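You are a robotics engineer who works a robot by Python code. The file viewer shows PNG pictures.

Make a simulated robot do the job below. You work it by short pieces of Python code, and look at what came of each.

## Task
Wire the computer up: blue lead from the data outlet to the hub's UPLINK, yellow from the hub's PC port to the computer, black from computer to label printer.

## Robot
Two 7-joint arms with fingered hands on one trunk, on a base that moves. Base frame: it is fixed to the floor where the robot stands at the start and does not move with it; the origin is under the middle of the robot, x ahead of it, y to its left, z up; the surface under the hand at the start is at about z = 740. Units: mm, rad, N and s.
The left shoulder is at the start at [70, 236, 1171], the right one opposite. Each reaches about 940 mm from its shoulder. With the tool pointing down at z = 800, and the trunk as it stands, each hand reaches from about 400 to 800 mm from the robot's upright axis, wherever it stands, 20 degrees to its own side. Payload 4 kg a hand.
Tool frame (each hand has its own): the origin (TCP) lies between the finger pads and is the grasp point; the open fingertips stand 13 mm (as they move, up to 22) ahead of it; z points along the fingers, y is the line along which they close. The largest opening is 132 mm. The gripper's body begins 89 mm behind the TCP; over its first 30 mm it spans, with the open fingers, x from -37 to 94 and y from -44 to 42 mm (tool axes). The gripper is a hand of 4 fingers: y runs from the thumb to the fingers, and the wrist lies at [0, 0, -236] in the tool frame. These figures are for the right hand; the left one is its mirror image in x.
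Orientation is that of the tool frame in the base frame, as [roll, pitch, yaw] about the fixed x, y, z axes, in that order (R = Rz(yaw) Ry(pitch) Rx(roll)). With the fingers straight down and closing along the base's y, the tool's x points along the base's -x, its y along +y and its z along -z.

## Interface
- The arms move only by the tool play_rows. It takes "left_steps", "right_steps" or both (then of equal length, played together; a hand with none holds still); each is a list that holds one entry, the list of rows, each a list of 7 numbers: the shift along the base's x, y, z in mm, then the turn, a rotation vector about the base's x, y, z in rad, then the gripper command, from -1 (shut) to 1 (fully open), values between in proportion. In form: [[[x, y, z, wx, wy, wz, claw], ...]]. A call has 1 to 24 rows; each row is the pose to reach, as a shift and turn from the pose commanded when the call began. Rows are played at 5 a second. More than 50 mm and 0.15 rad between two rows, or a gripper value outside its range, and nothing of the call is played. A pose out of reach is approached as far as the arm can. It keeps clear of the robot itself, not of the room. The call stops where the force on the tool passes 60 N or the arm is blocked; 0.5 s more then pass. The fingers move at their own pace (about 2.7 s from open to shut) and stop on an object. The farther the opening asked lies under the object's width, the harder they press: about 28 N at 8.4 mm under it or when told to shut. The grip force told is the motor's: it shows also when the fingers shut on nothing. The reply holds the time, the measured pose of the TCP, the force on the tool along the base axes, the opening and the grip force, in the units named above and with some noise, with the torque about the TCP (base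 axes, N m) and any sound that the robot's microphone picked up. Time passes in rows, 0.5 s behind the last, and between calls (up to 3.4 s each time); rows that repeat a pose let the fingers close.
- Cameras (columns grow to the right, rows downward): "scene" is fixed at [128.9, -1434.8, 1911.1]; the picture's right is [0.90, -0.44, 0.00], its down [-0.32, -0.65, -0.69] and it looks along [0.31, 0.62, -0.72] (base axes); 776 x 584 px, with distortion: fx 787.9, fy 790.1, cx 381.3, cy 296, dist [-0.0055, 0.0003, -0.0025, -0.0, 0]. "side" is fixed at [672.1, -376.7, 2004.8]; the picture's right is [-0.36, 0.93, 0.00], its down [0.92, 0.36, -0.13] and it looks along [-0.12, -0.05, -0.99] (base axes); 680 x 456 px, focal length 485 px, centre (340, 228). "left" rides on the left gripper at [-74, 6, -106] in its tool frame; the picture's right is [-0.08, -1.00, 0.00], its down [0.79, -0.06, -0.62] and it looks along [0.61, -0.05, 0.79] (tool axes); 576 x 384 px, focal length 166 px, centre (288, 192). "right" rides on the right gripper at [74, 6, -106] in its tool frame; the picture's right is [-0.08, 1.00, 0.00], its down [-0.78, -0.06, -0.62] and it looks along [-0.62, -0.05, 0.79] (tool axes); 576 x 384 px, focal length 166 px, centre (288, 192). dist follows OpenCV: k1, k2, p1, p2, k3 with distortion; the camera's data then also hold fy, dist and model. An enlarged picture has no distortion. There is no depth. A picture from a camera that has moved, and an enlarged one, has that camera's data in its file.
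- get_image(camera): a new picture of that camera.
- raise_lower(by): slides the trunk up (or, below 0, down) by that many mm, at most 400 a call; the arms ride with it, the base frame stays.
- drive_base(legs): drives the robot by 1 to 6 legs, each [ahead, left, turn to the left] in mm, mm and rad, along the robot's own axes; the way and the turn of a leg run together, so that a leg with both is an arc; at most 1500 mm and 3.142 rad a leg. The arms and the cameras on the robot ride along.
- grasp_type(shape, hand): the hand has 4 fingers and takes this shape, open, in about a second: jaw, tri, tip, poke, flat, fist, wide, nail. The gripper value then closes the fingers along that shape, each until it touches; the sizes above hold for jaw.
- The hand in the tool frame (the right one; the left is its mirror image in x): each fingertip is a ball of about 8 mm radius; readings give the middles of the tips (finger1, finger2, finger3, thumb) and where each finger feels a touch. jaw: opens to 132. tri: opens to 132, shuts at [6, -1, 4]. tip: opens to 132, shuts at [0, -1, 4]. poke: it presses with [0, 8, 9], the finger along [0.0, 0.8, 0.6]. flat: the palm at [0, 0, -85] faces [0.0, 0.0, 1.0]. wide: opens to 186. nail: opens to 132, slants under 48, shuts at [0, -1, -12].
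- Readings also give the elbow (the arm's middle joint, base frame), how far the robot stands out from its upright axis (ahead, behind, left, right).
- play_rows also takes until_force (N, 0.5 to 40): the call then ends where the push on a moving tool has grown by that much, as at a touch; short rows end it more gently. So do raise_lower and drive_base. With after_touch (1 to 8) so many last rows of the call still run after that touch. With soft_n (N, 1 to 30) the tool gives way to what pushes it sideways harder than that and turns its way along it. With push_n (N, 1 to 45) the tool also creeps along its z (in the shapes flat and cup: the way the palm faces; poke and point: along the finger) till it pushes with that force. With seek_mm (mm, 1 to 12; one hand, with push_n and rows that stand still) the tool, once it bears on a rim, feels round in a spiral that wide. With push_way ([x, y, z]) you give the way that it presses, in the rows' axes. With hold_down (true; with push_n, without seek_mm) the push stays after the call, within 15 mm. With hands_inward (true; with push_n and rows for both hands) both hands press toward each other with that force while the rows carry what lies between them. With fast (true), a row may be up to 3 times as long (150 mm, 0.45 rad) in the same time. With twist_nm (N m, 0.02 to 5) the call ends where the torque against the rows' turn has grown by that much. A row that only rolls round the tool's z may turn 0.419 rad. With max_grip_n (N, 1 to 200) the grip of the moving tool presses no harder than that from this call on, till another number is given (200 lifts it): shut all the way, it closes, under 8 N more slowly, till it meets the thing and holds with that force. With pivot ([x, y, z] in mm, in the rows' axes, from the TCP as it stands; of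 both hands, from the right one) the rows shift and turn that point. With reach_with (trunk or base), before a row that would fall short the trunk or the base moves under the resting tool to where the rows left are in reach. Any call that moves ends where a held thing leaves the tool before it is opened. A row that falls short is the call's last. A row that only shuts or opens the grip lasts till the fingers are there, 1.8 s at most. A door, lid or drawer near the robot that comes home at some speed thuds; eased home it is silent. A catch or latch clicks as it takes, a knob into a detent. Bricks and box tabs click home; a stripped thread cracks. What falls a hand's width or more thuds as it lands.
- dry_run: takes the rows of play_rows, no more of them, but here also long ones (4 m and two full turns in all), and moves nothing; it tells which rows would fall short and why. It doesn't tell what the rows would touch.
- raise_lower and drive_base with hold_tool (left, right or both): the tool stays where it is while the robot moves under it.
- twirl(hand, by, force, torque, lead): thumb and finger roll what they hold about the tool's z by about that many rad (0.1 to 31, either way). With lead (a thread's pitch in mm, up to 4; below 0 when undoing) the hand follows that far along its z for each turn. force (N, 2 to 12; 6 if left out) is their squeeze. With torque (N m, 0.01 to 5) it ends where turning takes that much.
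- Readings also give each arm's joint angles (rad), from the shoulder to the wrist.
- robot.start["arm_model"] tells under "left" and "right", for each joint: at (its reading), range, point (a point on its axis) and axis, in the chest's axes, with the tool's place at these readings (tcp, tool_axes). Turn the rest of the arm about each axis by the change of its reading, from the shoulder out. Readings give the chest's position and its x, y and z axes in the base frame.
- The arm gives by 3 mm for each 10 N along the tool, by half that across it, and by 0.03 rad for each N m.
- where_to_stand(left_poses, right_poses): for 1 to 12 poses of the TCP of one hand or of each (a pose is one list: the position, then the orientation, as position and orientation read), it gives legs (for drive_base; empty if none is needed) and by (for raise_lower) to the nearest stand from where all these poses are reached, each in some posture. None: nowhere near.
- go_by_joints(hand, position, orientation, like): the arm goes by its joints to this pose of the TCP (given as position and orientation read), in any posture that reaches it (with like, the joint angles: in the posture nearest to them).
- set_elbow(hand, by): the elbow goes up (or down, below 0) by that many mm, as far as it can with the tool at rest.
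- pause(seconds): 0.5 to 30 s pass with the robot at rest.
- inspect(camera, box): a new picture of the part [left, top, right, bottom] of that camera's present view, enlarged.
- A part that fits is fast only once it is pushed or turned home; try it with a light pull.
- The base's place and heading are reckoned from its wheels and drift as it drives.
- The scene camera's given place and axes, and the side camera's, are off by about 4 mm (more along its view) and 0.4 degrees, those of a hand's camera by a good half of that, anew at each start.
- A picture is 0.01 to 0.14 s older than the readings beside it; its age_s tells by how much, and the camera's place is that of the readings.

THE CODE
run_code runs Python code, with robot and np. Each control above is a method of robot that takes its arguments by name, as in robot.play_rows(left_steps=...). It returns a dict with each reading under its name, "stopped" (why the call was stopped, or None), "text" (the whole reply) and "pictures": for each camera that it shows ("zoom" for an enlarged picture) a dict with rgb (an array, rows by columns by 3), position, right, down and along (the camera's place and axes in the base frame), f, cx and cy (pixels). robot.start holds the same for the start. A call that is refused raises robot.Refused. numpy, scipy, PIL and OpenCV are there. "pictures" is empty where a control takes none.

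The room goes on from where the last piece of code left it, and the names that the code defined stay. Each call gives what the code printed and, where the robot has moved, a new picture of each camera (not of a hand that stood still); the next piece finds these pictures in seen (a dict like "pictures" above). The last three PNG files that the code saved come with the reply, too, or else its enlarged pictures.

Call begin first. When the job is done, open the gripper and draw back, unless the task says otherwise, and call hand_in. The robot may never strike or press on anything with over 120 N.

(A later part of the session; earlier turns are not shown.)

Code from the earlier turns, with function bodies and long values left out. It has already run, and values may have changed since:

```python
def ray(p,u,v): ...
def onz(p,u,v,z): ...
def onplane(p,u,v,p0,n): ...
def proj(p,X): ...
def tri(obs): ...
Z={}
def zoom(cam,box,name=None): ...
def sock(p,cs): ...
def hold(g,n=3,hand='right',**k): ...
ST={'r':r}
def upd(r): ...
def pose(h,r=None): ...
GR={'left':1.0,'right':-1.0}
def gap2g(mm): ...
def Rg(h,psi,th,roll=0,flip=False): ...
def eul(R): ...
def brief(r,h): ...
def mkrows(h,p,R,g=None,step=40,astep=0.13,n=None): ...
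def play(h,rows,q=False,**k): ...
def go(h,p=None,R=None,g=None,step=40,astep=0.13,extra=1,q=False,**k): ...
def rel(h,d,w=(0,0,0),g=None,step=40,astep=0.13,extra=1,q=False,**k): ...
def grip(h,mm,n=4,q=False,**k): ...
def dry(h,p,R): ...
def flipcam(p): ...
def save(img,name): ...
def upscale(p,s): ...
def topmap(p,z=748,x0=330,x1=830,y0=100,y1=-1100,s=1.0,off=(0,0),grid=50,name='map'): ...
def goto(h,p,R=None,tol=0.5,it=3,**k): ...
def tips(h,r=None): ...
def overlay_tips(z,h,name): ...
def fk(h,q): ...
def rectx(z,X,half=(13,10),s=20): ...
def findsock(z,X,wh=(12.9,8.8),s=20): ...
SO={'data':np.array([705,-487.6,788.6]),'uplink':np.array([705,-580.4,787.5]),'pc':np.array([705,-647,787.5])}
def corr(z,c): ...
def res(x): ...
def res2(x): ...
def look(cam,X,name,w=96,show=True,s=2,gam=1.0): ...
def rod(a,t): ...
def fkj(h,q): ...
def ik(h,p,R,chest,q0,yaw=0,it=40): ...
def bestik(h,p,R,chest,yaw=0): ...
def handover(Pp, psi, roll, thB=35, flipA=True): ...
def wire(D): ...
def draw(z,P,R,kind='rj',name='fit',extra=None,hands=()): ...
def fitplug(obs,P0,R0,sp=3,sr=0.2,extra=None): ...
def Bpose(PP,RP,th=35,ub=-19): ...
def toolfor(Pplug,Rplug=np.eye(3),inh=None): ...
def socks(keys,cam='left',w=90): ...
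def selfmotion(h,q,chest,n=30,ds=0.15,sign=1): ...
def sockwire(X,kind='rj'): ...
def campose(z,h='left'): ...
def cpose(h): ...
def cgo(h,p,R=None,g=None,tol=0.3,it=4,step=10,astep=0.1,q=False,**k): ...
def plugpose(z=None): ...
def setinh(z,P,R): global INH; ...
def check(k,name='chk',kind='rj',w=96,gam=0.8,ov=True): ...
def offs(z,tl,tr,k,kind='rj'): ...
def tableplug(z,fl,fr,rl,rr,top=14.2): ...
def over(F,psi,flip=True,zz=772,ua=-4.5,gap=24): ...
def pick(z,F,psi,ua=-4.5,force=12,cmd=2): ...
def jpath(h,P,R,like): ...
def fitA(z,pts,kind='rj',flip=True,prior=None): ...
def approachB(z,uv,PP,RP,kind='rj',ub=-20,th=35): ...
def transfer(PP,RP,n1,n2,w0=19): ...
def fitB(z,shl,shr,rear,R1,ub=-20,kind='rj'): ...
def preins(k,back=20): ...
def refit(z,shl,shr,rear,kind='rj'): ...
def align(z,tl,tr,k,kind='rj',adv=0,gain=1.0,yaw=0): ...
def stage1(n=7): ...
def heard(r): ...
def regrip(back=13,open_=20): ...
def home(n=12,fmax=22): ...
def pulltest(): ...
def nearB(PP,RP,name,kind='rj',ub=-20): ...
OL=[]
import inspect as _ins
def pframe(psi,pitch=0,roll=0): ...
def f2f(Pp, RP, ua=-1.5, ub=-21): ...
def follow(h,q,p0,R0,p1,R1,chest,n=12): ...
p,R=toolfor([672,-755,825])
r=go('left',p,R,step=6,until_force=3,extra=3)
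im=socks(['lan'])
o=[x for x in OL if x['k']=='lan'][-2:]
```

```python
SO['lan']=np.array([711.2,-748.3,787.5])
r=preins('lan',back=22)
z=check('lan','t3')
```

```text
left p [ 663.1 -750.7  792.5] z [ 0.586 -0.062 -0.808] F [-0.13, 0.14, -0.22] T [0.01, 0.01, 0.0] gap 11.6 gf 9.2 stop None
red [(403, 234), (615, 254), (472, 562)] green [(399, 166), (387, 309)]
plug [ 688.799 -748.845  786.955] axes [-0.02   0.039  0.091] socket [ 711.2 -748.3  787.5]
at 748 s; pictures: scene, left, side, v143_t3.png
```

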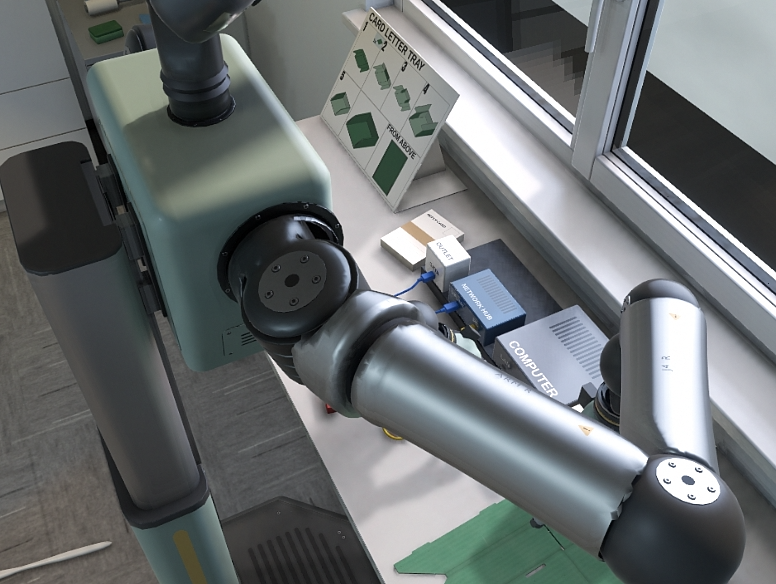

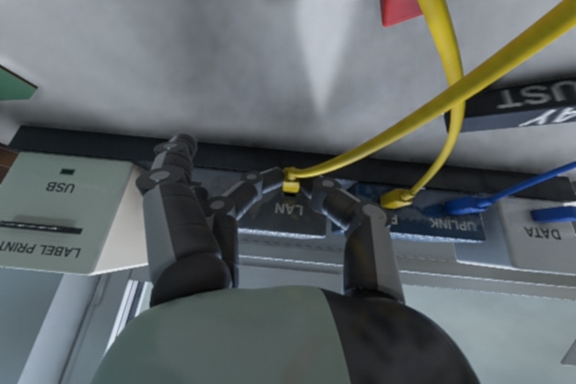

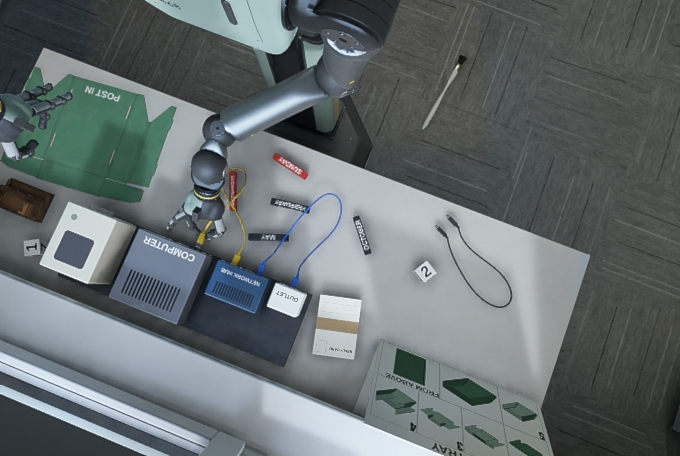

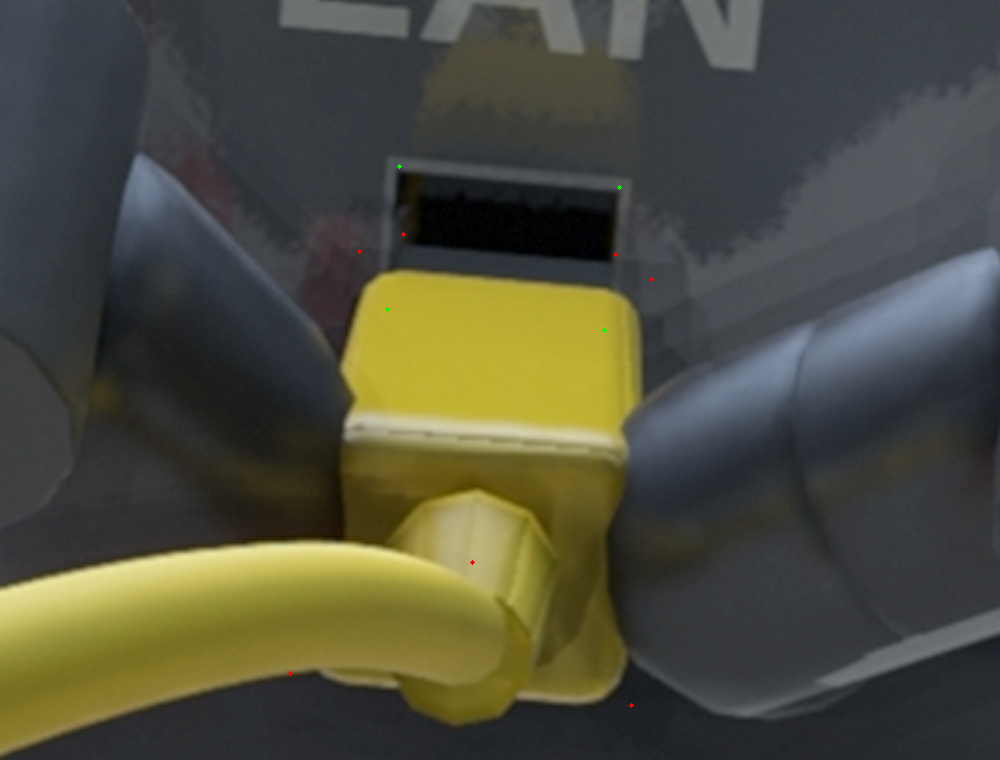

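```python
refit(Z['t3'],(396,243),(608,262),(473,563))
r=align(Z['t3'],(398,171),(617,191),'lan',adv=3.5,gain=0.9)
z=check('lan','t4')
```

```text
fit rms mm 0.004 shift [-0.     0.238 -0.412] turn deg [-0.108  0.767  0.59 ]
INH [16.566 -3.263 18.869] 36.6
socket minus tip [8.404 0.187 0.862] width 12.85 roll -0.2
turn deg [ 0.128 -0.805 -0.681]
left p [ 665.8 -749.1  791.3] z [ 0.594 -0.061 -0.802] F [0.25, 0.08, -0.35] T [0.02, 0.01, 0.01] gap 11.6 gf 9.2 stop None
red [(402, 234), (614, 253), (479, 554)] green [(395, 169), (384, 316)]
plug [ 691.883 -748.732  786.318] axes [0.102 0.231 0.053] socket [ 711.2 -748.3  787.5]
at 749 s; pictures: scene, side, v144_t4.png
```

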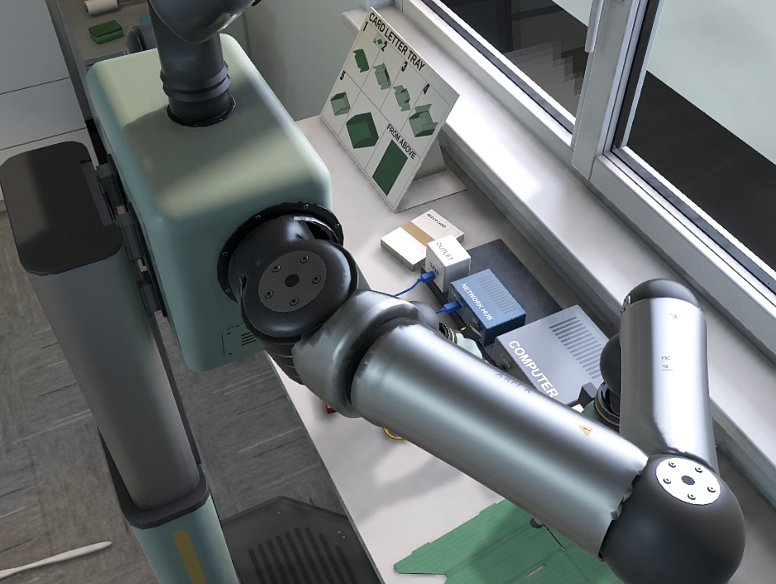

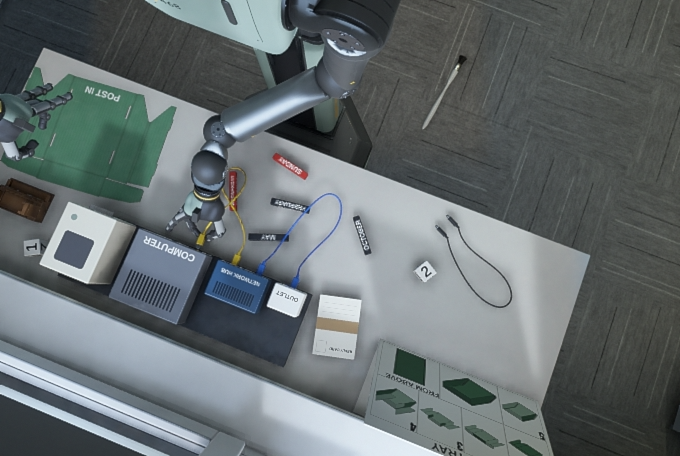

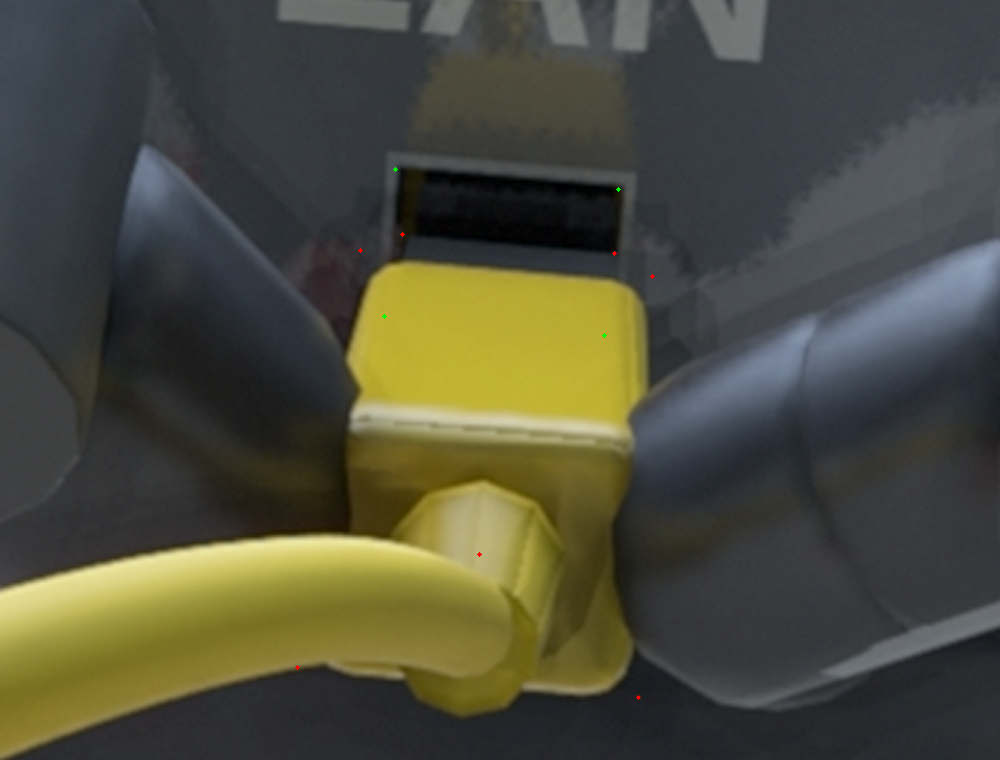

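```python
refit(Z['t4'],(403,235),(615,254),(479,554))
r=align(Z['t4'],(400,166),(623,186),'lan',adv=2.5,gain=0.9)
z=check('lan','t5')
```

```text
fit rms mm 0.002 shift [-0.001 -0.046 -0.04 ] turn deg [-0.021  0.096 -0.083]
INH [16.542 -3.219 18.903] 36.7
socket minus tip [5.319 0.217 1.51 ] width 12.86 roll 0.1
turn deg [-0.081 -0.328  0.03 ]
left p [ 668.4 -749.   793.6] z [ 0.594 -0.061 -0.802] F [-0.29, 0.18, -0.08] T [-0.04, 0.02, -0.01] gap 11.6 gf 9.1 stop None
red [(402, 234), (614, 253), (478, 553)] green [(392, 196), (381, 344)]
plug [ 694.747 -748.617  787.17 ] axes [ 0.022  0.37  -0.027] socket [ 711.2 -748.3  787.5]
at 751 s; pictures: scene, side, v145_t5.png
```

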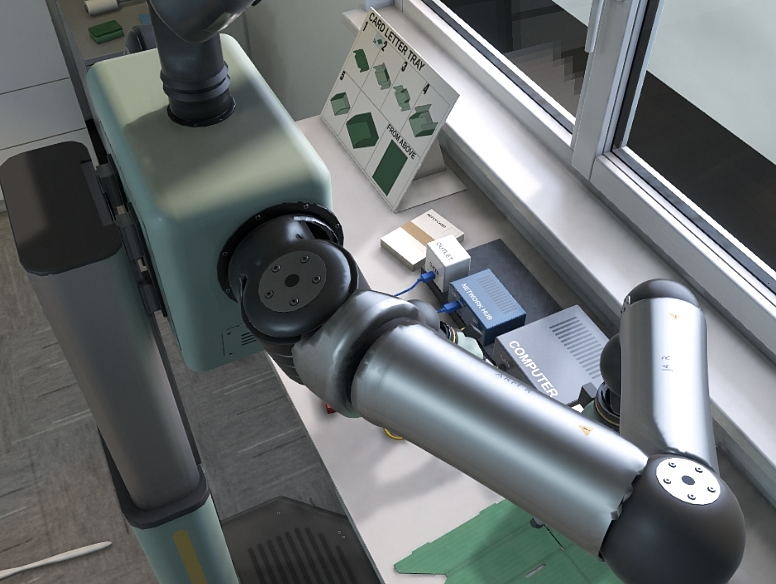

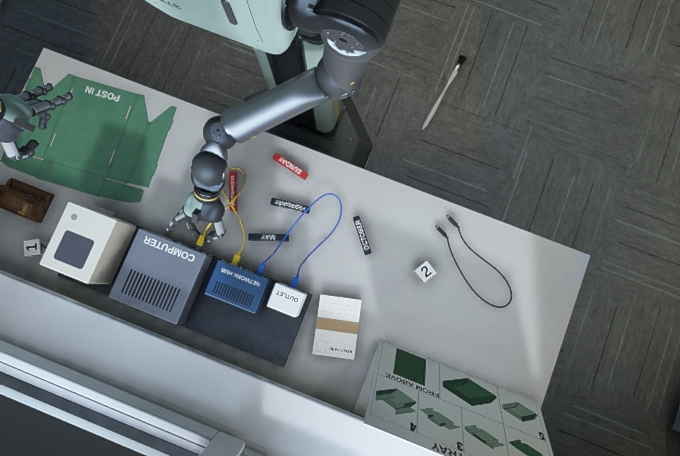

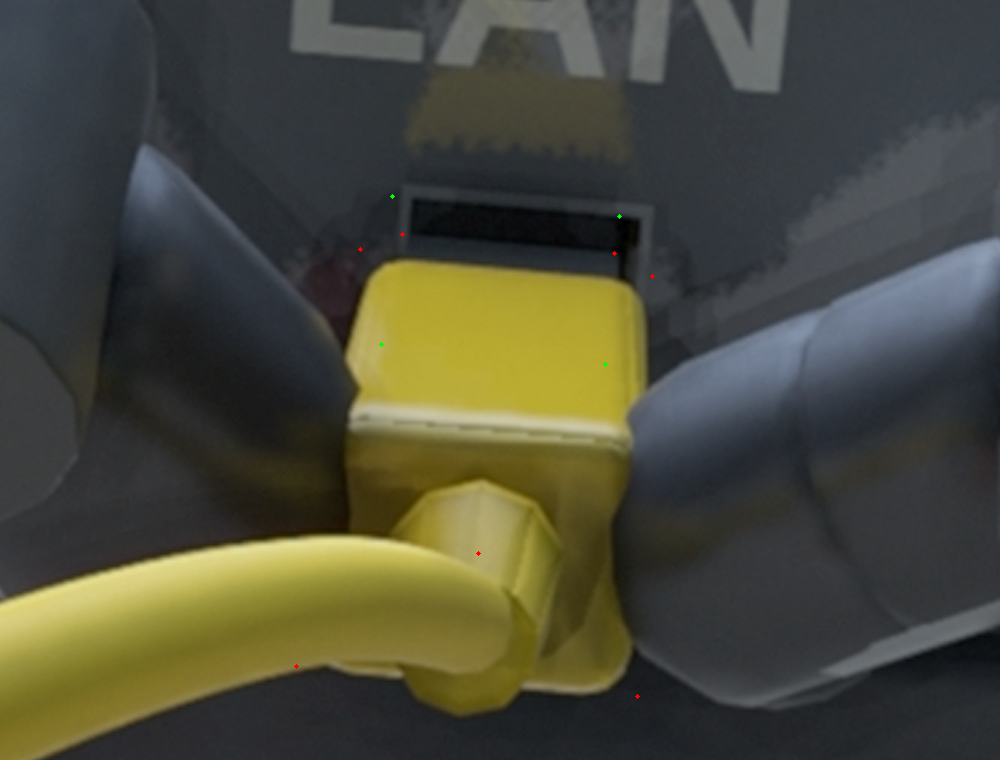

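```python
r=align(Z['t5'],(412,198),(640,218),'lan',adv=0.5,gain=0.9)
r=stage1(8)
z=check('lan','t6')
```

```text
socket minus tip [ 2.453 -0.823  0.384] width 12.96 roll -0.1
turn deg [-0.022 -0.37   0.027]
left p [ 669.7 -750.4  794.2] z [ 0.594 -0.061 -0.802] F [-0.06, -0.13, -0.24] T [0.01, -0.02, -0.01] gap 11.6 gf 8.7 stop None
[ 669.7 -750.4  794.1] [0.09, 0.32, -0.3] [0.02, 0.01, -0.01]  []
[ 671.7 -749.4  792.7] [-1.92, 0.28, 0.13] [0.03, 0.01, -0.02]  []
[ 672.6 -749.1  794.5] [-2.7, 0.82, -0.35] [-0.02, -0.02, 0.02]  []
[ 672.2 -751.   793.7] [-3.7, 0.84, -0.3] [-0.01, 0.04, 0.02]  []
[ 675.2 -750.5  793.9] [-3.94, 1.29, 0.28] [-0.02, 0.03, 0.02]  []
[ 675.9 -750.9  793.9] [-4.42, 1.12, -0.01] [0.0, 0.05, 0.04]  []
[ 676.4 -750.8  793.6] [-5.35, 0.88, 0.06] [0.03, 0.03, 0.04]  []
[ 676.7 -749.3  793.8] [-7.83, 1.56, 0.67] [0.01, -0.03, 0.02]  []
red [(402, 235), (614, 254), (478, 554)] green [(360, 222), (349, 376)]
plug [ 702.262 -749.893  786.805] axes [ 0.094  0.473 -0.118] socket [ 711.2 -748.3  787.5]
at 762 s; pictures: scene, left, side, v146_t6.png
```

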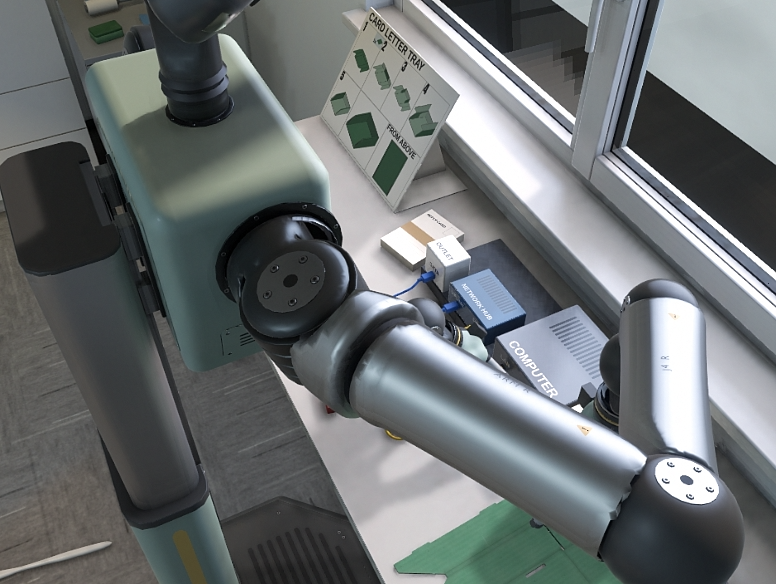

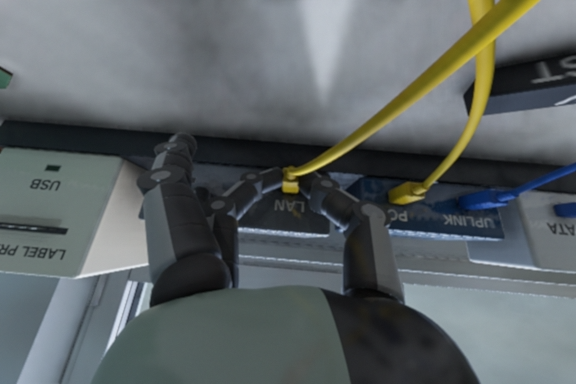

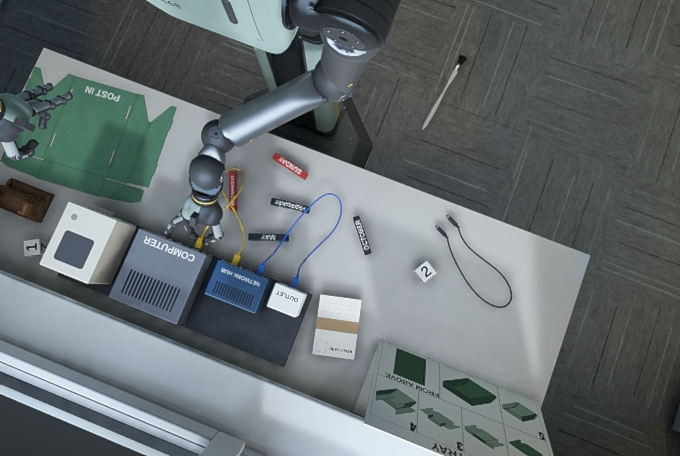

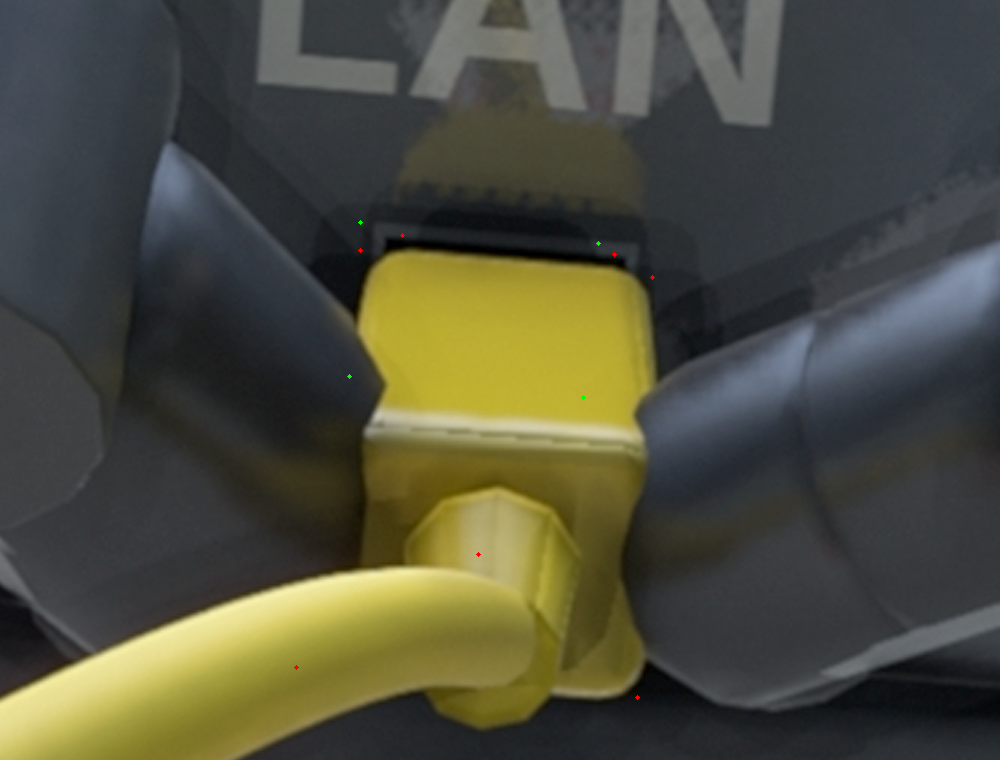

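```python
r=rel('left',[0,0.8,-0.2],step=0.4,extra=4);
r=rel('left',[-2.3,0,0],step=0.7,extra=2,q=True)
r=grip('left',20,n=5,q=True);print('open',r.get('left_touch'),r['left_mean force'])
r=rel('left',[-8.5,0,-1.0],step=3,extra=2,until_force=3,q=True)
z=check('lan','t7',ov=False)
r=grip('left',1,n=8,max_grip_n=12);print(r.get('left_touch'))
z=check('lan','t8',ov=False)
```

```text
left p [ 677.  -749.4  793.5] z [ 0.589 -0.059 -0.806] F [-8.97, 1.39, 0.71] T [0.0, -0.01, 0.04] gap 10.7 gf 19.7 stop None
open None [-0.48, 0.03, 0.16]
plug [ 695.697 -748.232  788.343] axes [ 0.199  0.186 -0.01 ] socket [ 711.2 -748.3  787.5]
left p [ 670.1 -750.6  794.6] z [ 0.593 -0.06  -0.803] F [-0.59, 0.05, 0.08] T [0.0, 0.01, -0.02] gap 9.4 gf 6.0 stop None
[None, [1.6, 7.6, 6.0], None, [2.8, -7.1, 5.3]]
plug [ 695.587 -748.366  788.512] axes [ 0.194  0.198 -0.022] socket [ 711.2 -748.3  787.5]
at 771 s; pictures: scene, left, side, v147_t7.png, v148_t8.png
```

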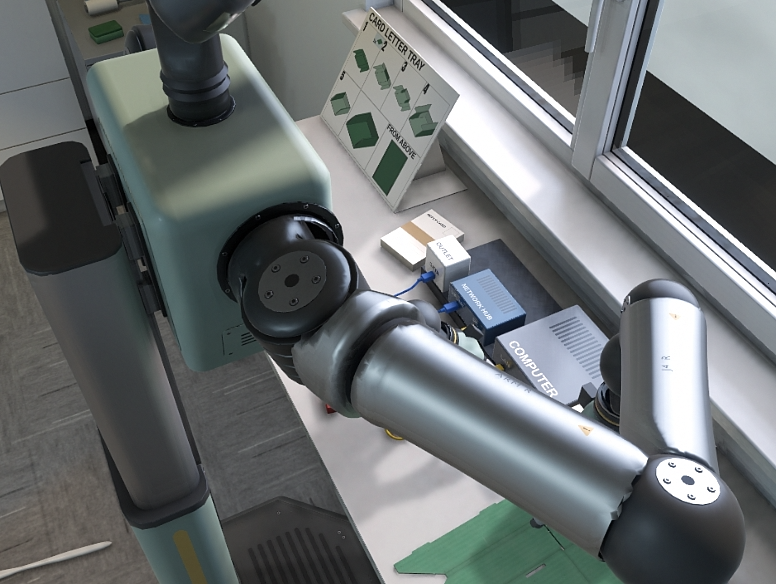

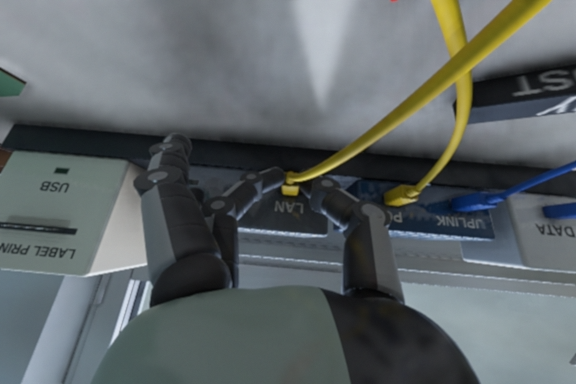

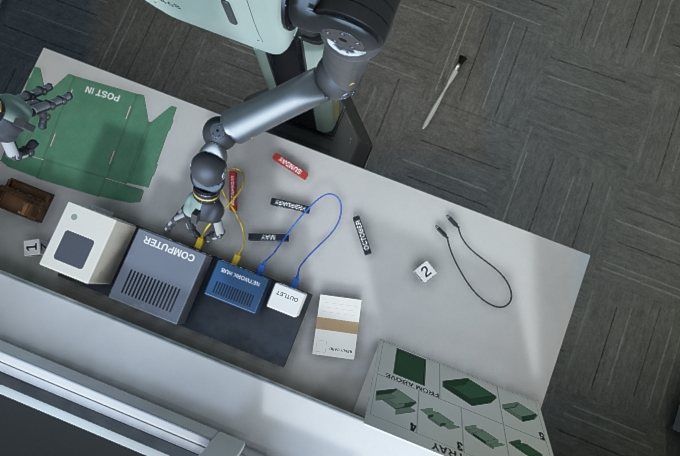

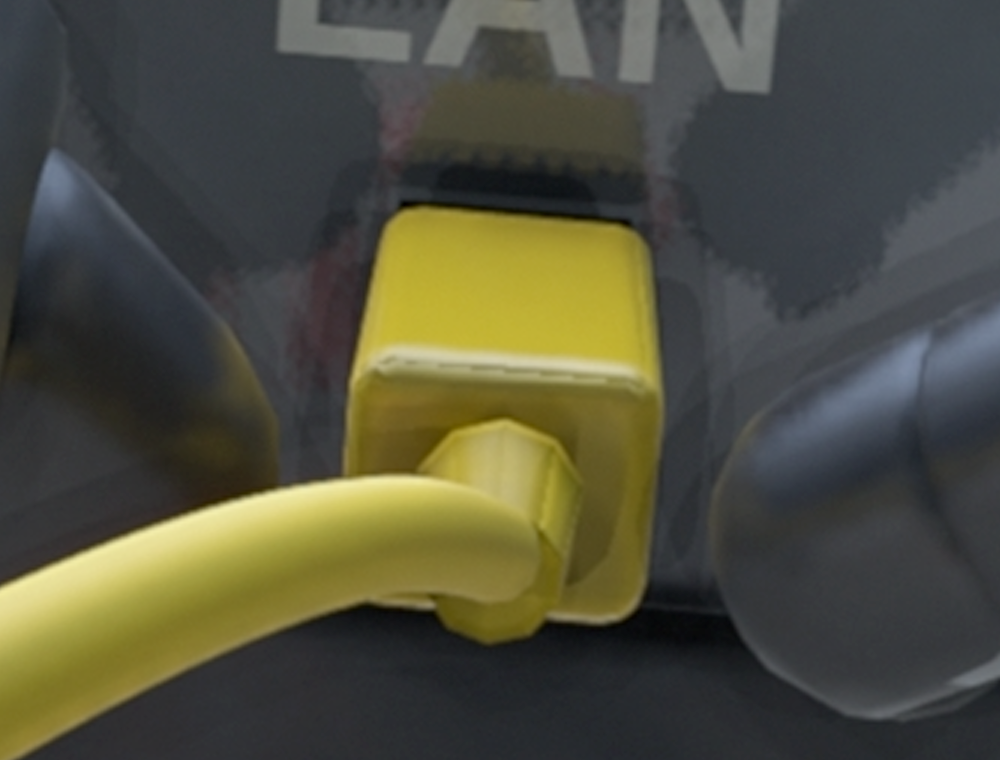

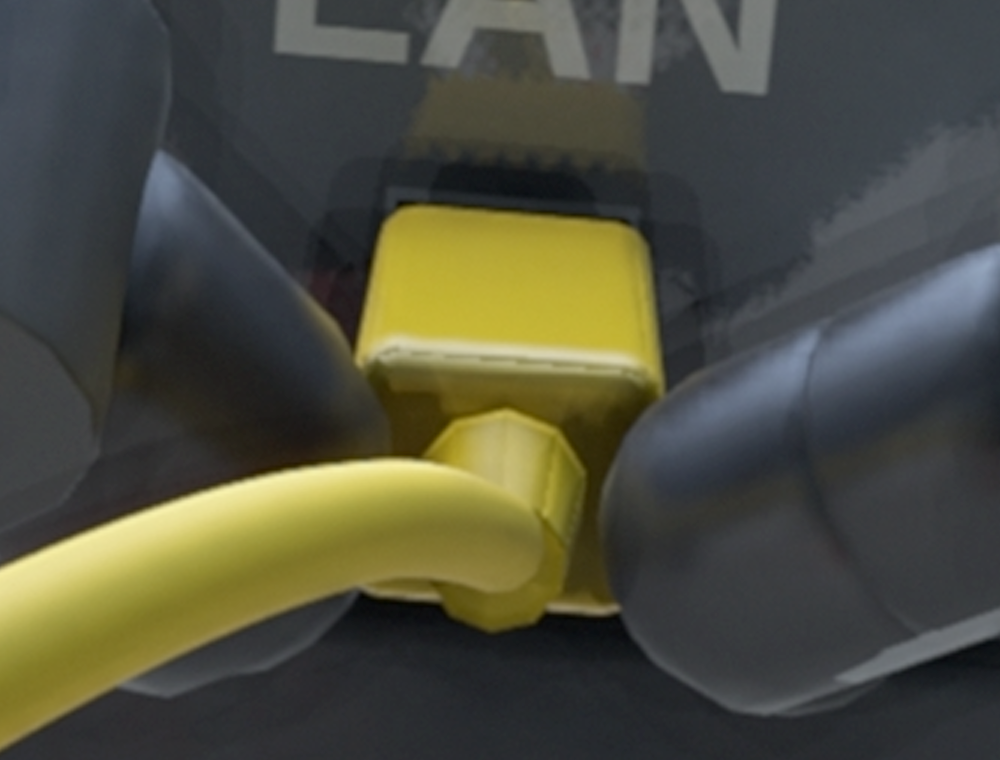

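```python
r,sn=home()
print(sn)
z=check('lan','t9',ov=False)
```

```text
[ 670.2 -750.6  794.6] [-2.81, -0.14, 0.25] 9.1  []
[ 670.2 -750.2  792.9] [-5.81, -0.53, 0.28] 9.2  []
[ 670.6 -750.4  792.5] [-8.03, -0.58, 0.25] 9.2  []
[ 672.  -750.   792.4] [-9.77, -0.3, 0.47] 9.7  []
[ 671.7 -751.4  791.8] [-11.82, 0.73, 1.17] 9.8  []
[ 673.4 -751.5  791.6] [-14.22, 1.04, 1.12] 10.2  []
[ 673.6 -751.5  791.3] [-14.96, 0.99, 1.68] 10.4  []
[ 676.3 -750.9  792.9] [-11.37, 0.74, 0.33] 10.4  ['heard: snap']
[ 678.3 -750.7  792. ] [-14.96, 1.36, 1.37] 10.5  []
1
plug [ 703.25  -748.335  786.783] axes [ 0.364  0.364 -0.336] socket [ 711.2 -748.3  787.5]
at 782 s; pictures: scene, left, side, v149_t9.png
```

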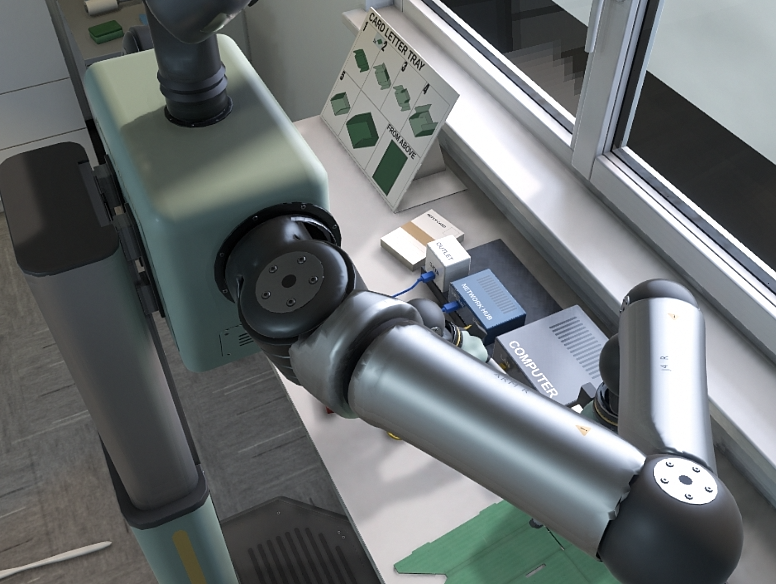

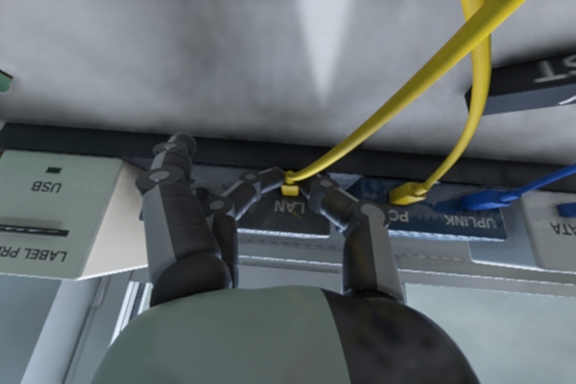

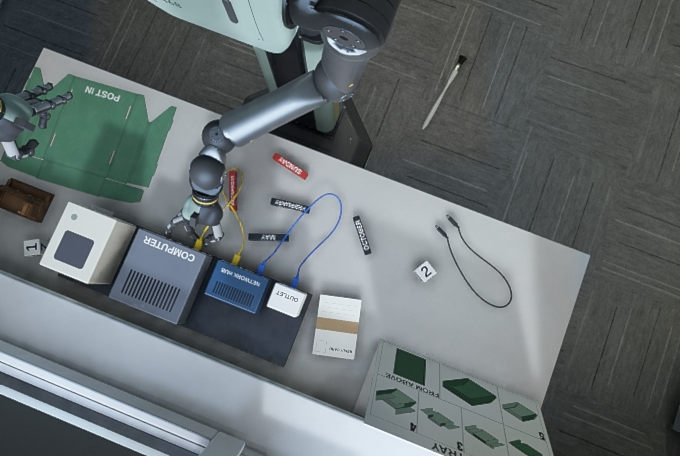

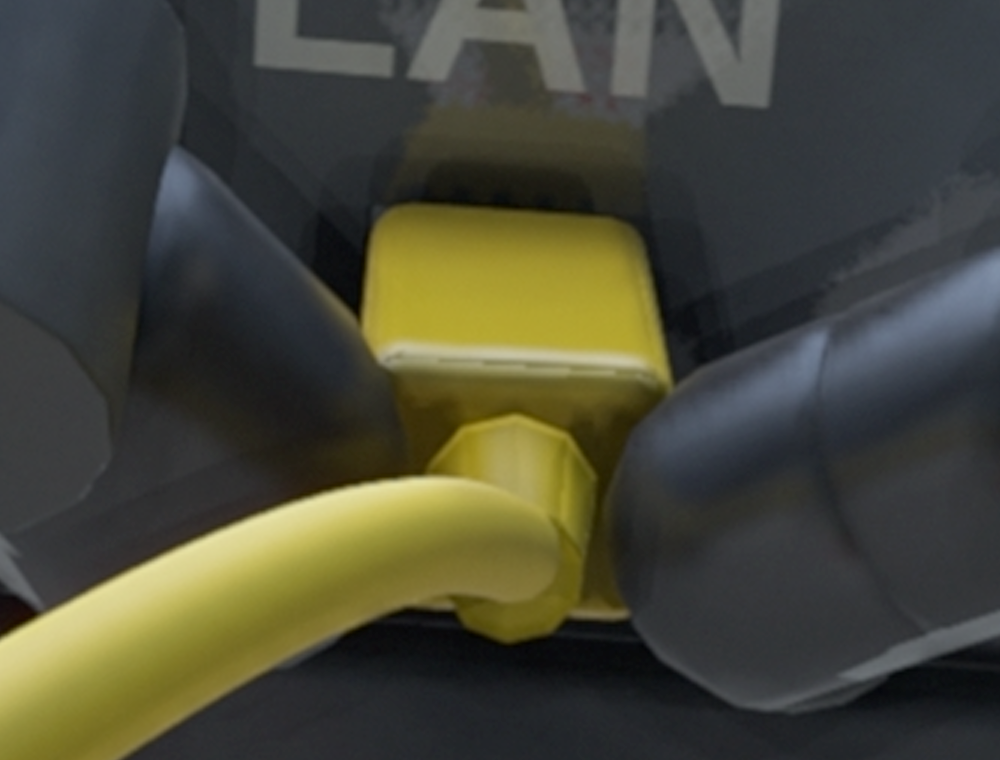

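```python
r=rel('left',[-4.5,0,0],step=1,extra=3)
r=grip('left',26,n=5,max_grip_n=22,q=True)
r=rel('left',[-6,0,35],step=6,until_force=4)
r=rel('left',[-15,0,40],step=10,until_force=4,extra=3)
SO['cusb']=np.array([711.2,-846.,788.]);SO['pusb']=np.array([711.2,-980.,788.])
im1=socks(['cusb','pusb'])
r=rel('left',[0,-110,20],step=15,until_force=4,extra=3)
im2=socks(['cusb','pusb']);save(np.hstack([im1,im2]),'so')
z=look('left',SO['lan']+[0,60,0],'landone',w=200,s=2,gam=0.8)
z=look('side',np.array([660,-690,788.]),'sd',w=114,s=2)
for k in ('cusb','pusb'):
    print(k,tri([(x['z'],*x['uv']) for x in OL if x['k']==k]))
```

```text
left p [ 676.5 -748.5  793.1] z [ 0.594 -0.062 -0.802] F [-7.54, -0.7, 0.64] T [-0.03, 0.03, -0.06] gap 10.5 gf 11.7 stop None
left p [ 672.6 -748.5  828.1] z [ 0.594 -0.062 -0.802] F [-1.1, -0.9, -0.3] T [0.01, -0.02, 0.0] gap 25.9 gf 0.1 stop None
left p [ 658.  -750.2  868. ] z [ 0.594 -0.062 -0.802] F [-0.29, -0.36, 0.45] T [-0.02, -0.01, 0.03] gap 25.9 gf 0.0 stop None
cusb [ 711.2   -849.628  786.529] [13.28  5.57] 0.52
pusb [ 711.2   -986.519  786.675] [13.22  5.51] 0.61
left p [ 659.7 -859.5  888.2] z [ 0.594 -0.06  -0.802] F [-0.15, 0.09, 0.0] T [0.01, 0.02, -0.03] gap 26.0 gf 0.0 stop None
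cusb [ 711.2   -849.151  787.073] [13.22  5.54] 0.5
pusb [ 711.2   -985.804  786.988] [13.18  5.41] 0.71
cusb (array([ 710.68 , -849.208,  787.214]), array([0.236, 0.236]))
pusb (array([ 710.47 , -985.34 ,  787.407]), array([0.144, 0.144]))
at 799 s; pictures: scene, left, side, v150_so.png, v151_landone.png, v152_sd.png
```

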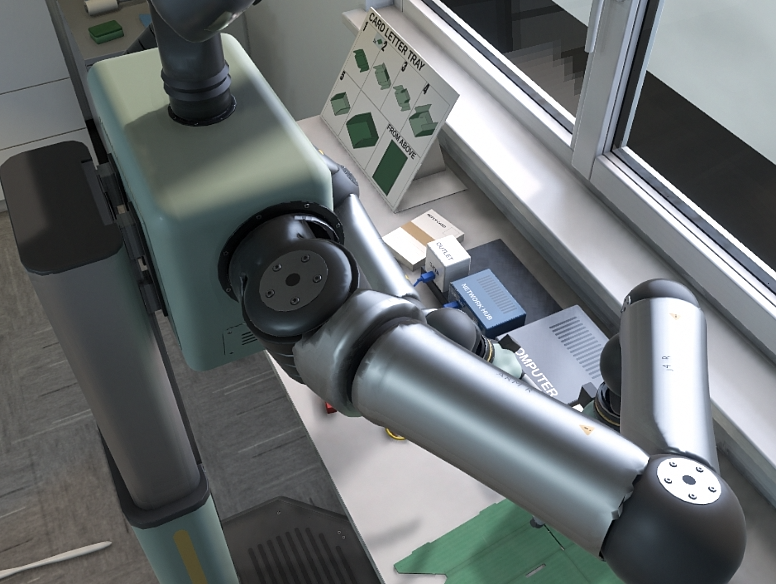

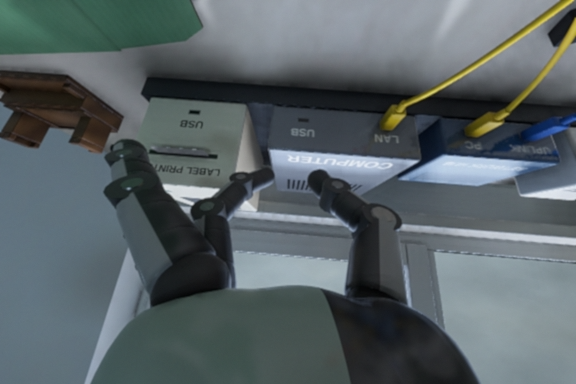

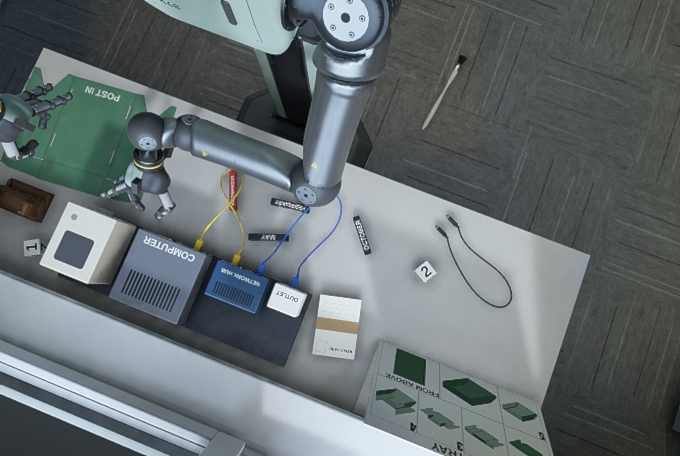

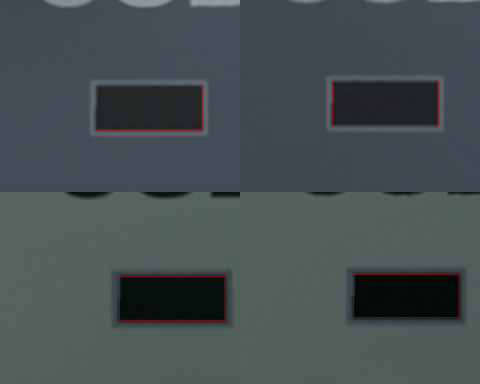

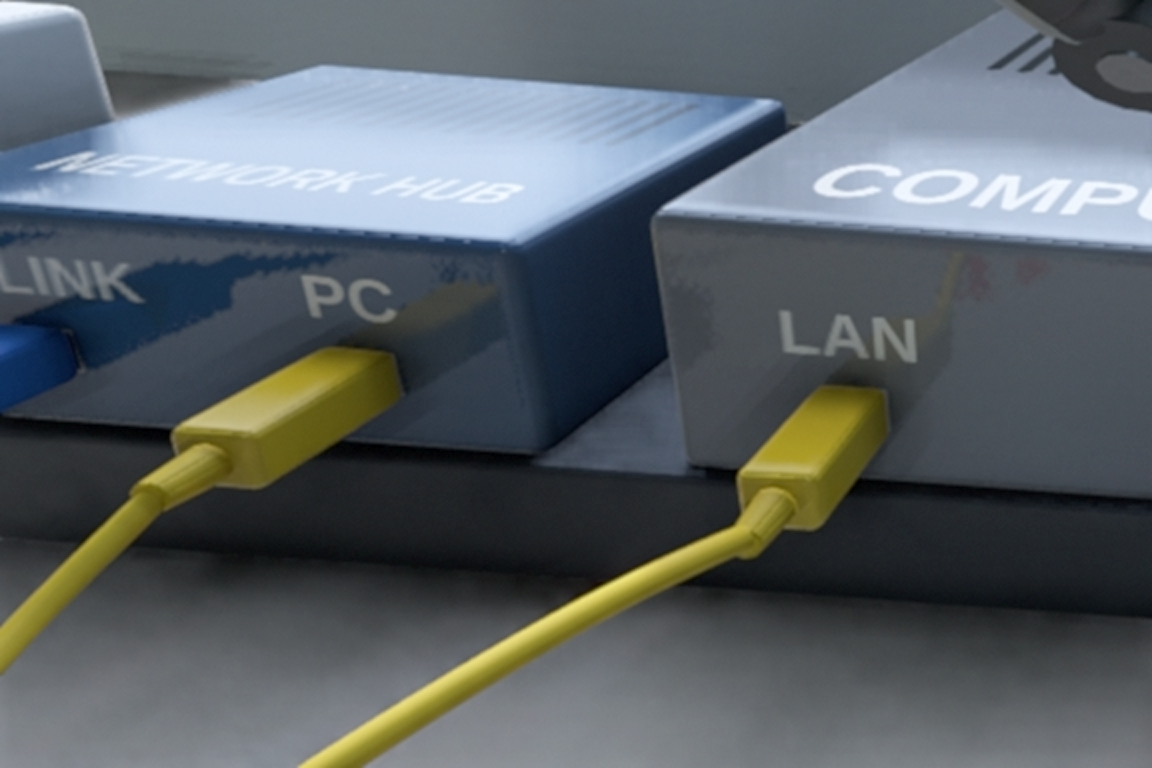

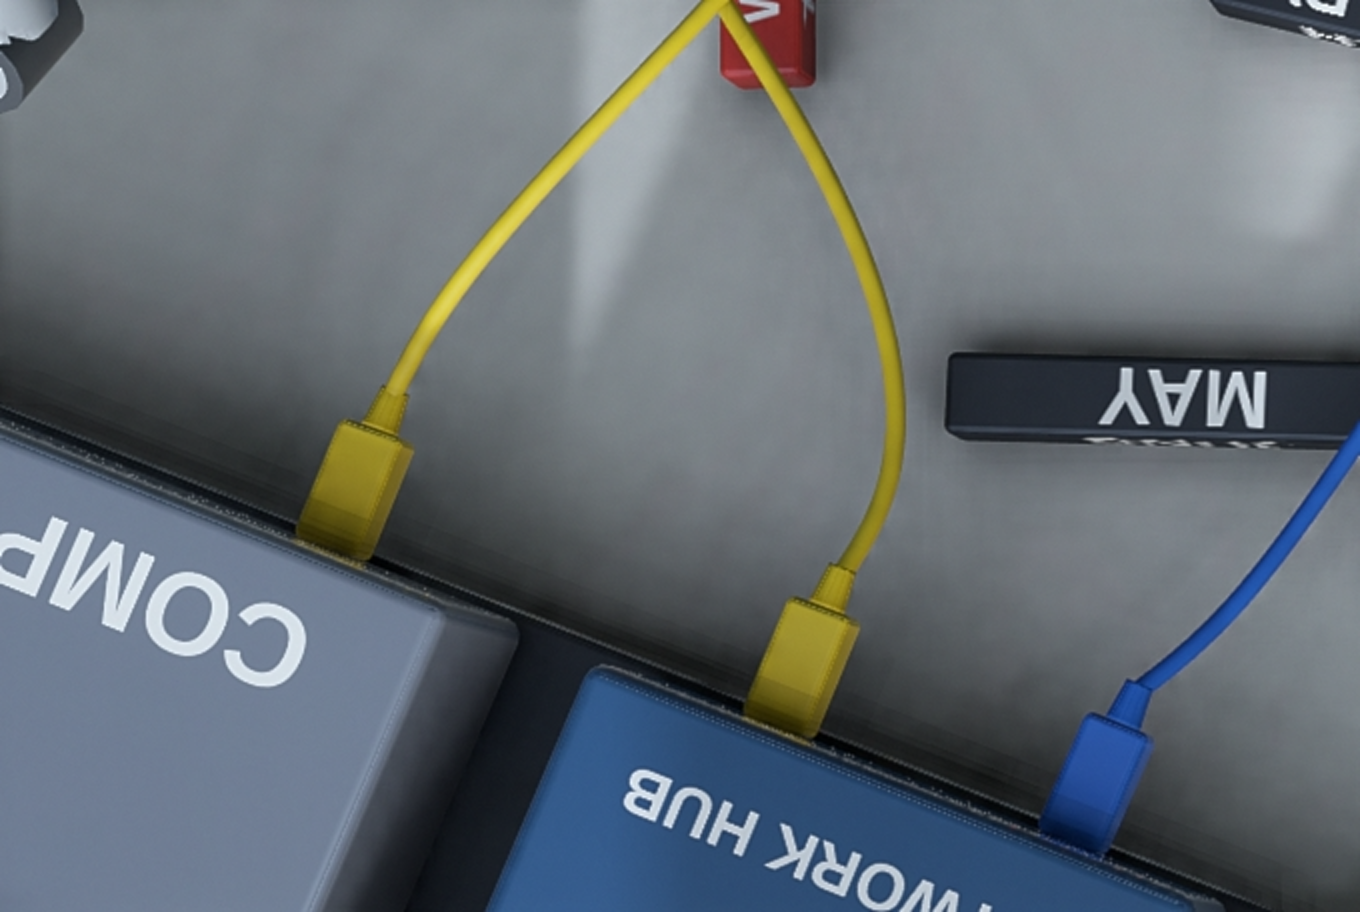

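```python
SO['cusb']=np.array([710.7,-849.2,787.2]);SO['pusb']=np.array([710.5,-985.3,787.4])
print(ST['r']['left_joint angles'],ST['r']['left_elbow'])
QI=np.array(ST['r']['left_joint angles'])
r=rel('left',[-10,40,60],step=20,until_force=5,q=True)
A,B=handover(np.array([628,-705,950.]),-90,-25)
dry('left',B[0]+[0,0,40],B[1])
r=go('left',B[0]+[0,0,40],B[1],g=gap2g(36),until_force=6,step=30)
if not r['stopped']:
    r=go('left',B[0]+[-30,260,50],B[1],step=40)
print(r['left_joint angles'])
r=upd(robot.grasp_type(shape='tip',hand='right'));GR['right']=1
z=look('side',np.array([430,-150,748.]),'sd',w=114,s=2,gam=0.7)
z=look('right',np.array([400,-1100,100.]),'floor4',w=300,s=1,gam=0.6)
```

```text
[0.635, 0.099, -1.649, 1.703, 0.632, -1.539, -0.572] [490.2, -494.3, 1079.6]
left hand would fall short: row 8 (row 8: joint 3, 5, 6 at its end (1 is at the shoulder); short by 5.0 mm and 0.07 rad; another posture of the arm reaches the last pose; with reach_with the robot looks for a place from which the rows are in reach)
left fingertips at the last pose, as now bent (base frame): [[586.0, -659.0, 899.0], [621.0, -687.0, 972.0], [563.0, -697.0, 910.0], [639.0, -686.0, 1012.0]]
left p [ 623.7 -688.1  991.7] z [ 0.757 -0.55  -0.354] F [0.2, -0.6, 0.5] T [-0.03, -0.03, -0.01] gap 35.7 gf 0.0 stop None
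   > left hand out of reach, approached as far as the arm can: row 15 (row 15: joint 3, 5, 6 at its end (1 is at the shoulder); short by 6.0 mm and 0.07 rad)
left p [ 622.2 -680.6  993.1] z [ 0.765 -0.541 -0.349] F [0.7, 0.1, 0.3] T [0.0, 0.04, 0.01] gap 35.7 gf 0.1 stop None
   > left hand out of reach, approached as far as the arm can: row 1 (row 1: joint 3, 5, 6 at its end (1 is at the shoulder); short by 28.0 mm and 0.017 rad)
[1.449, 0.157, -2.559, 2.304, -1.447, -1.998, 0.827]
at 810 s; pictures: scene, right, left, side, v153_sd.png, v154_floor4.png
```

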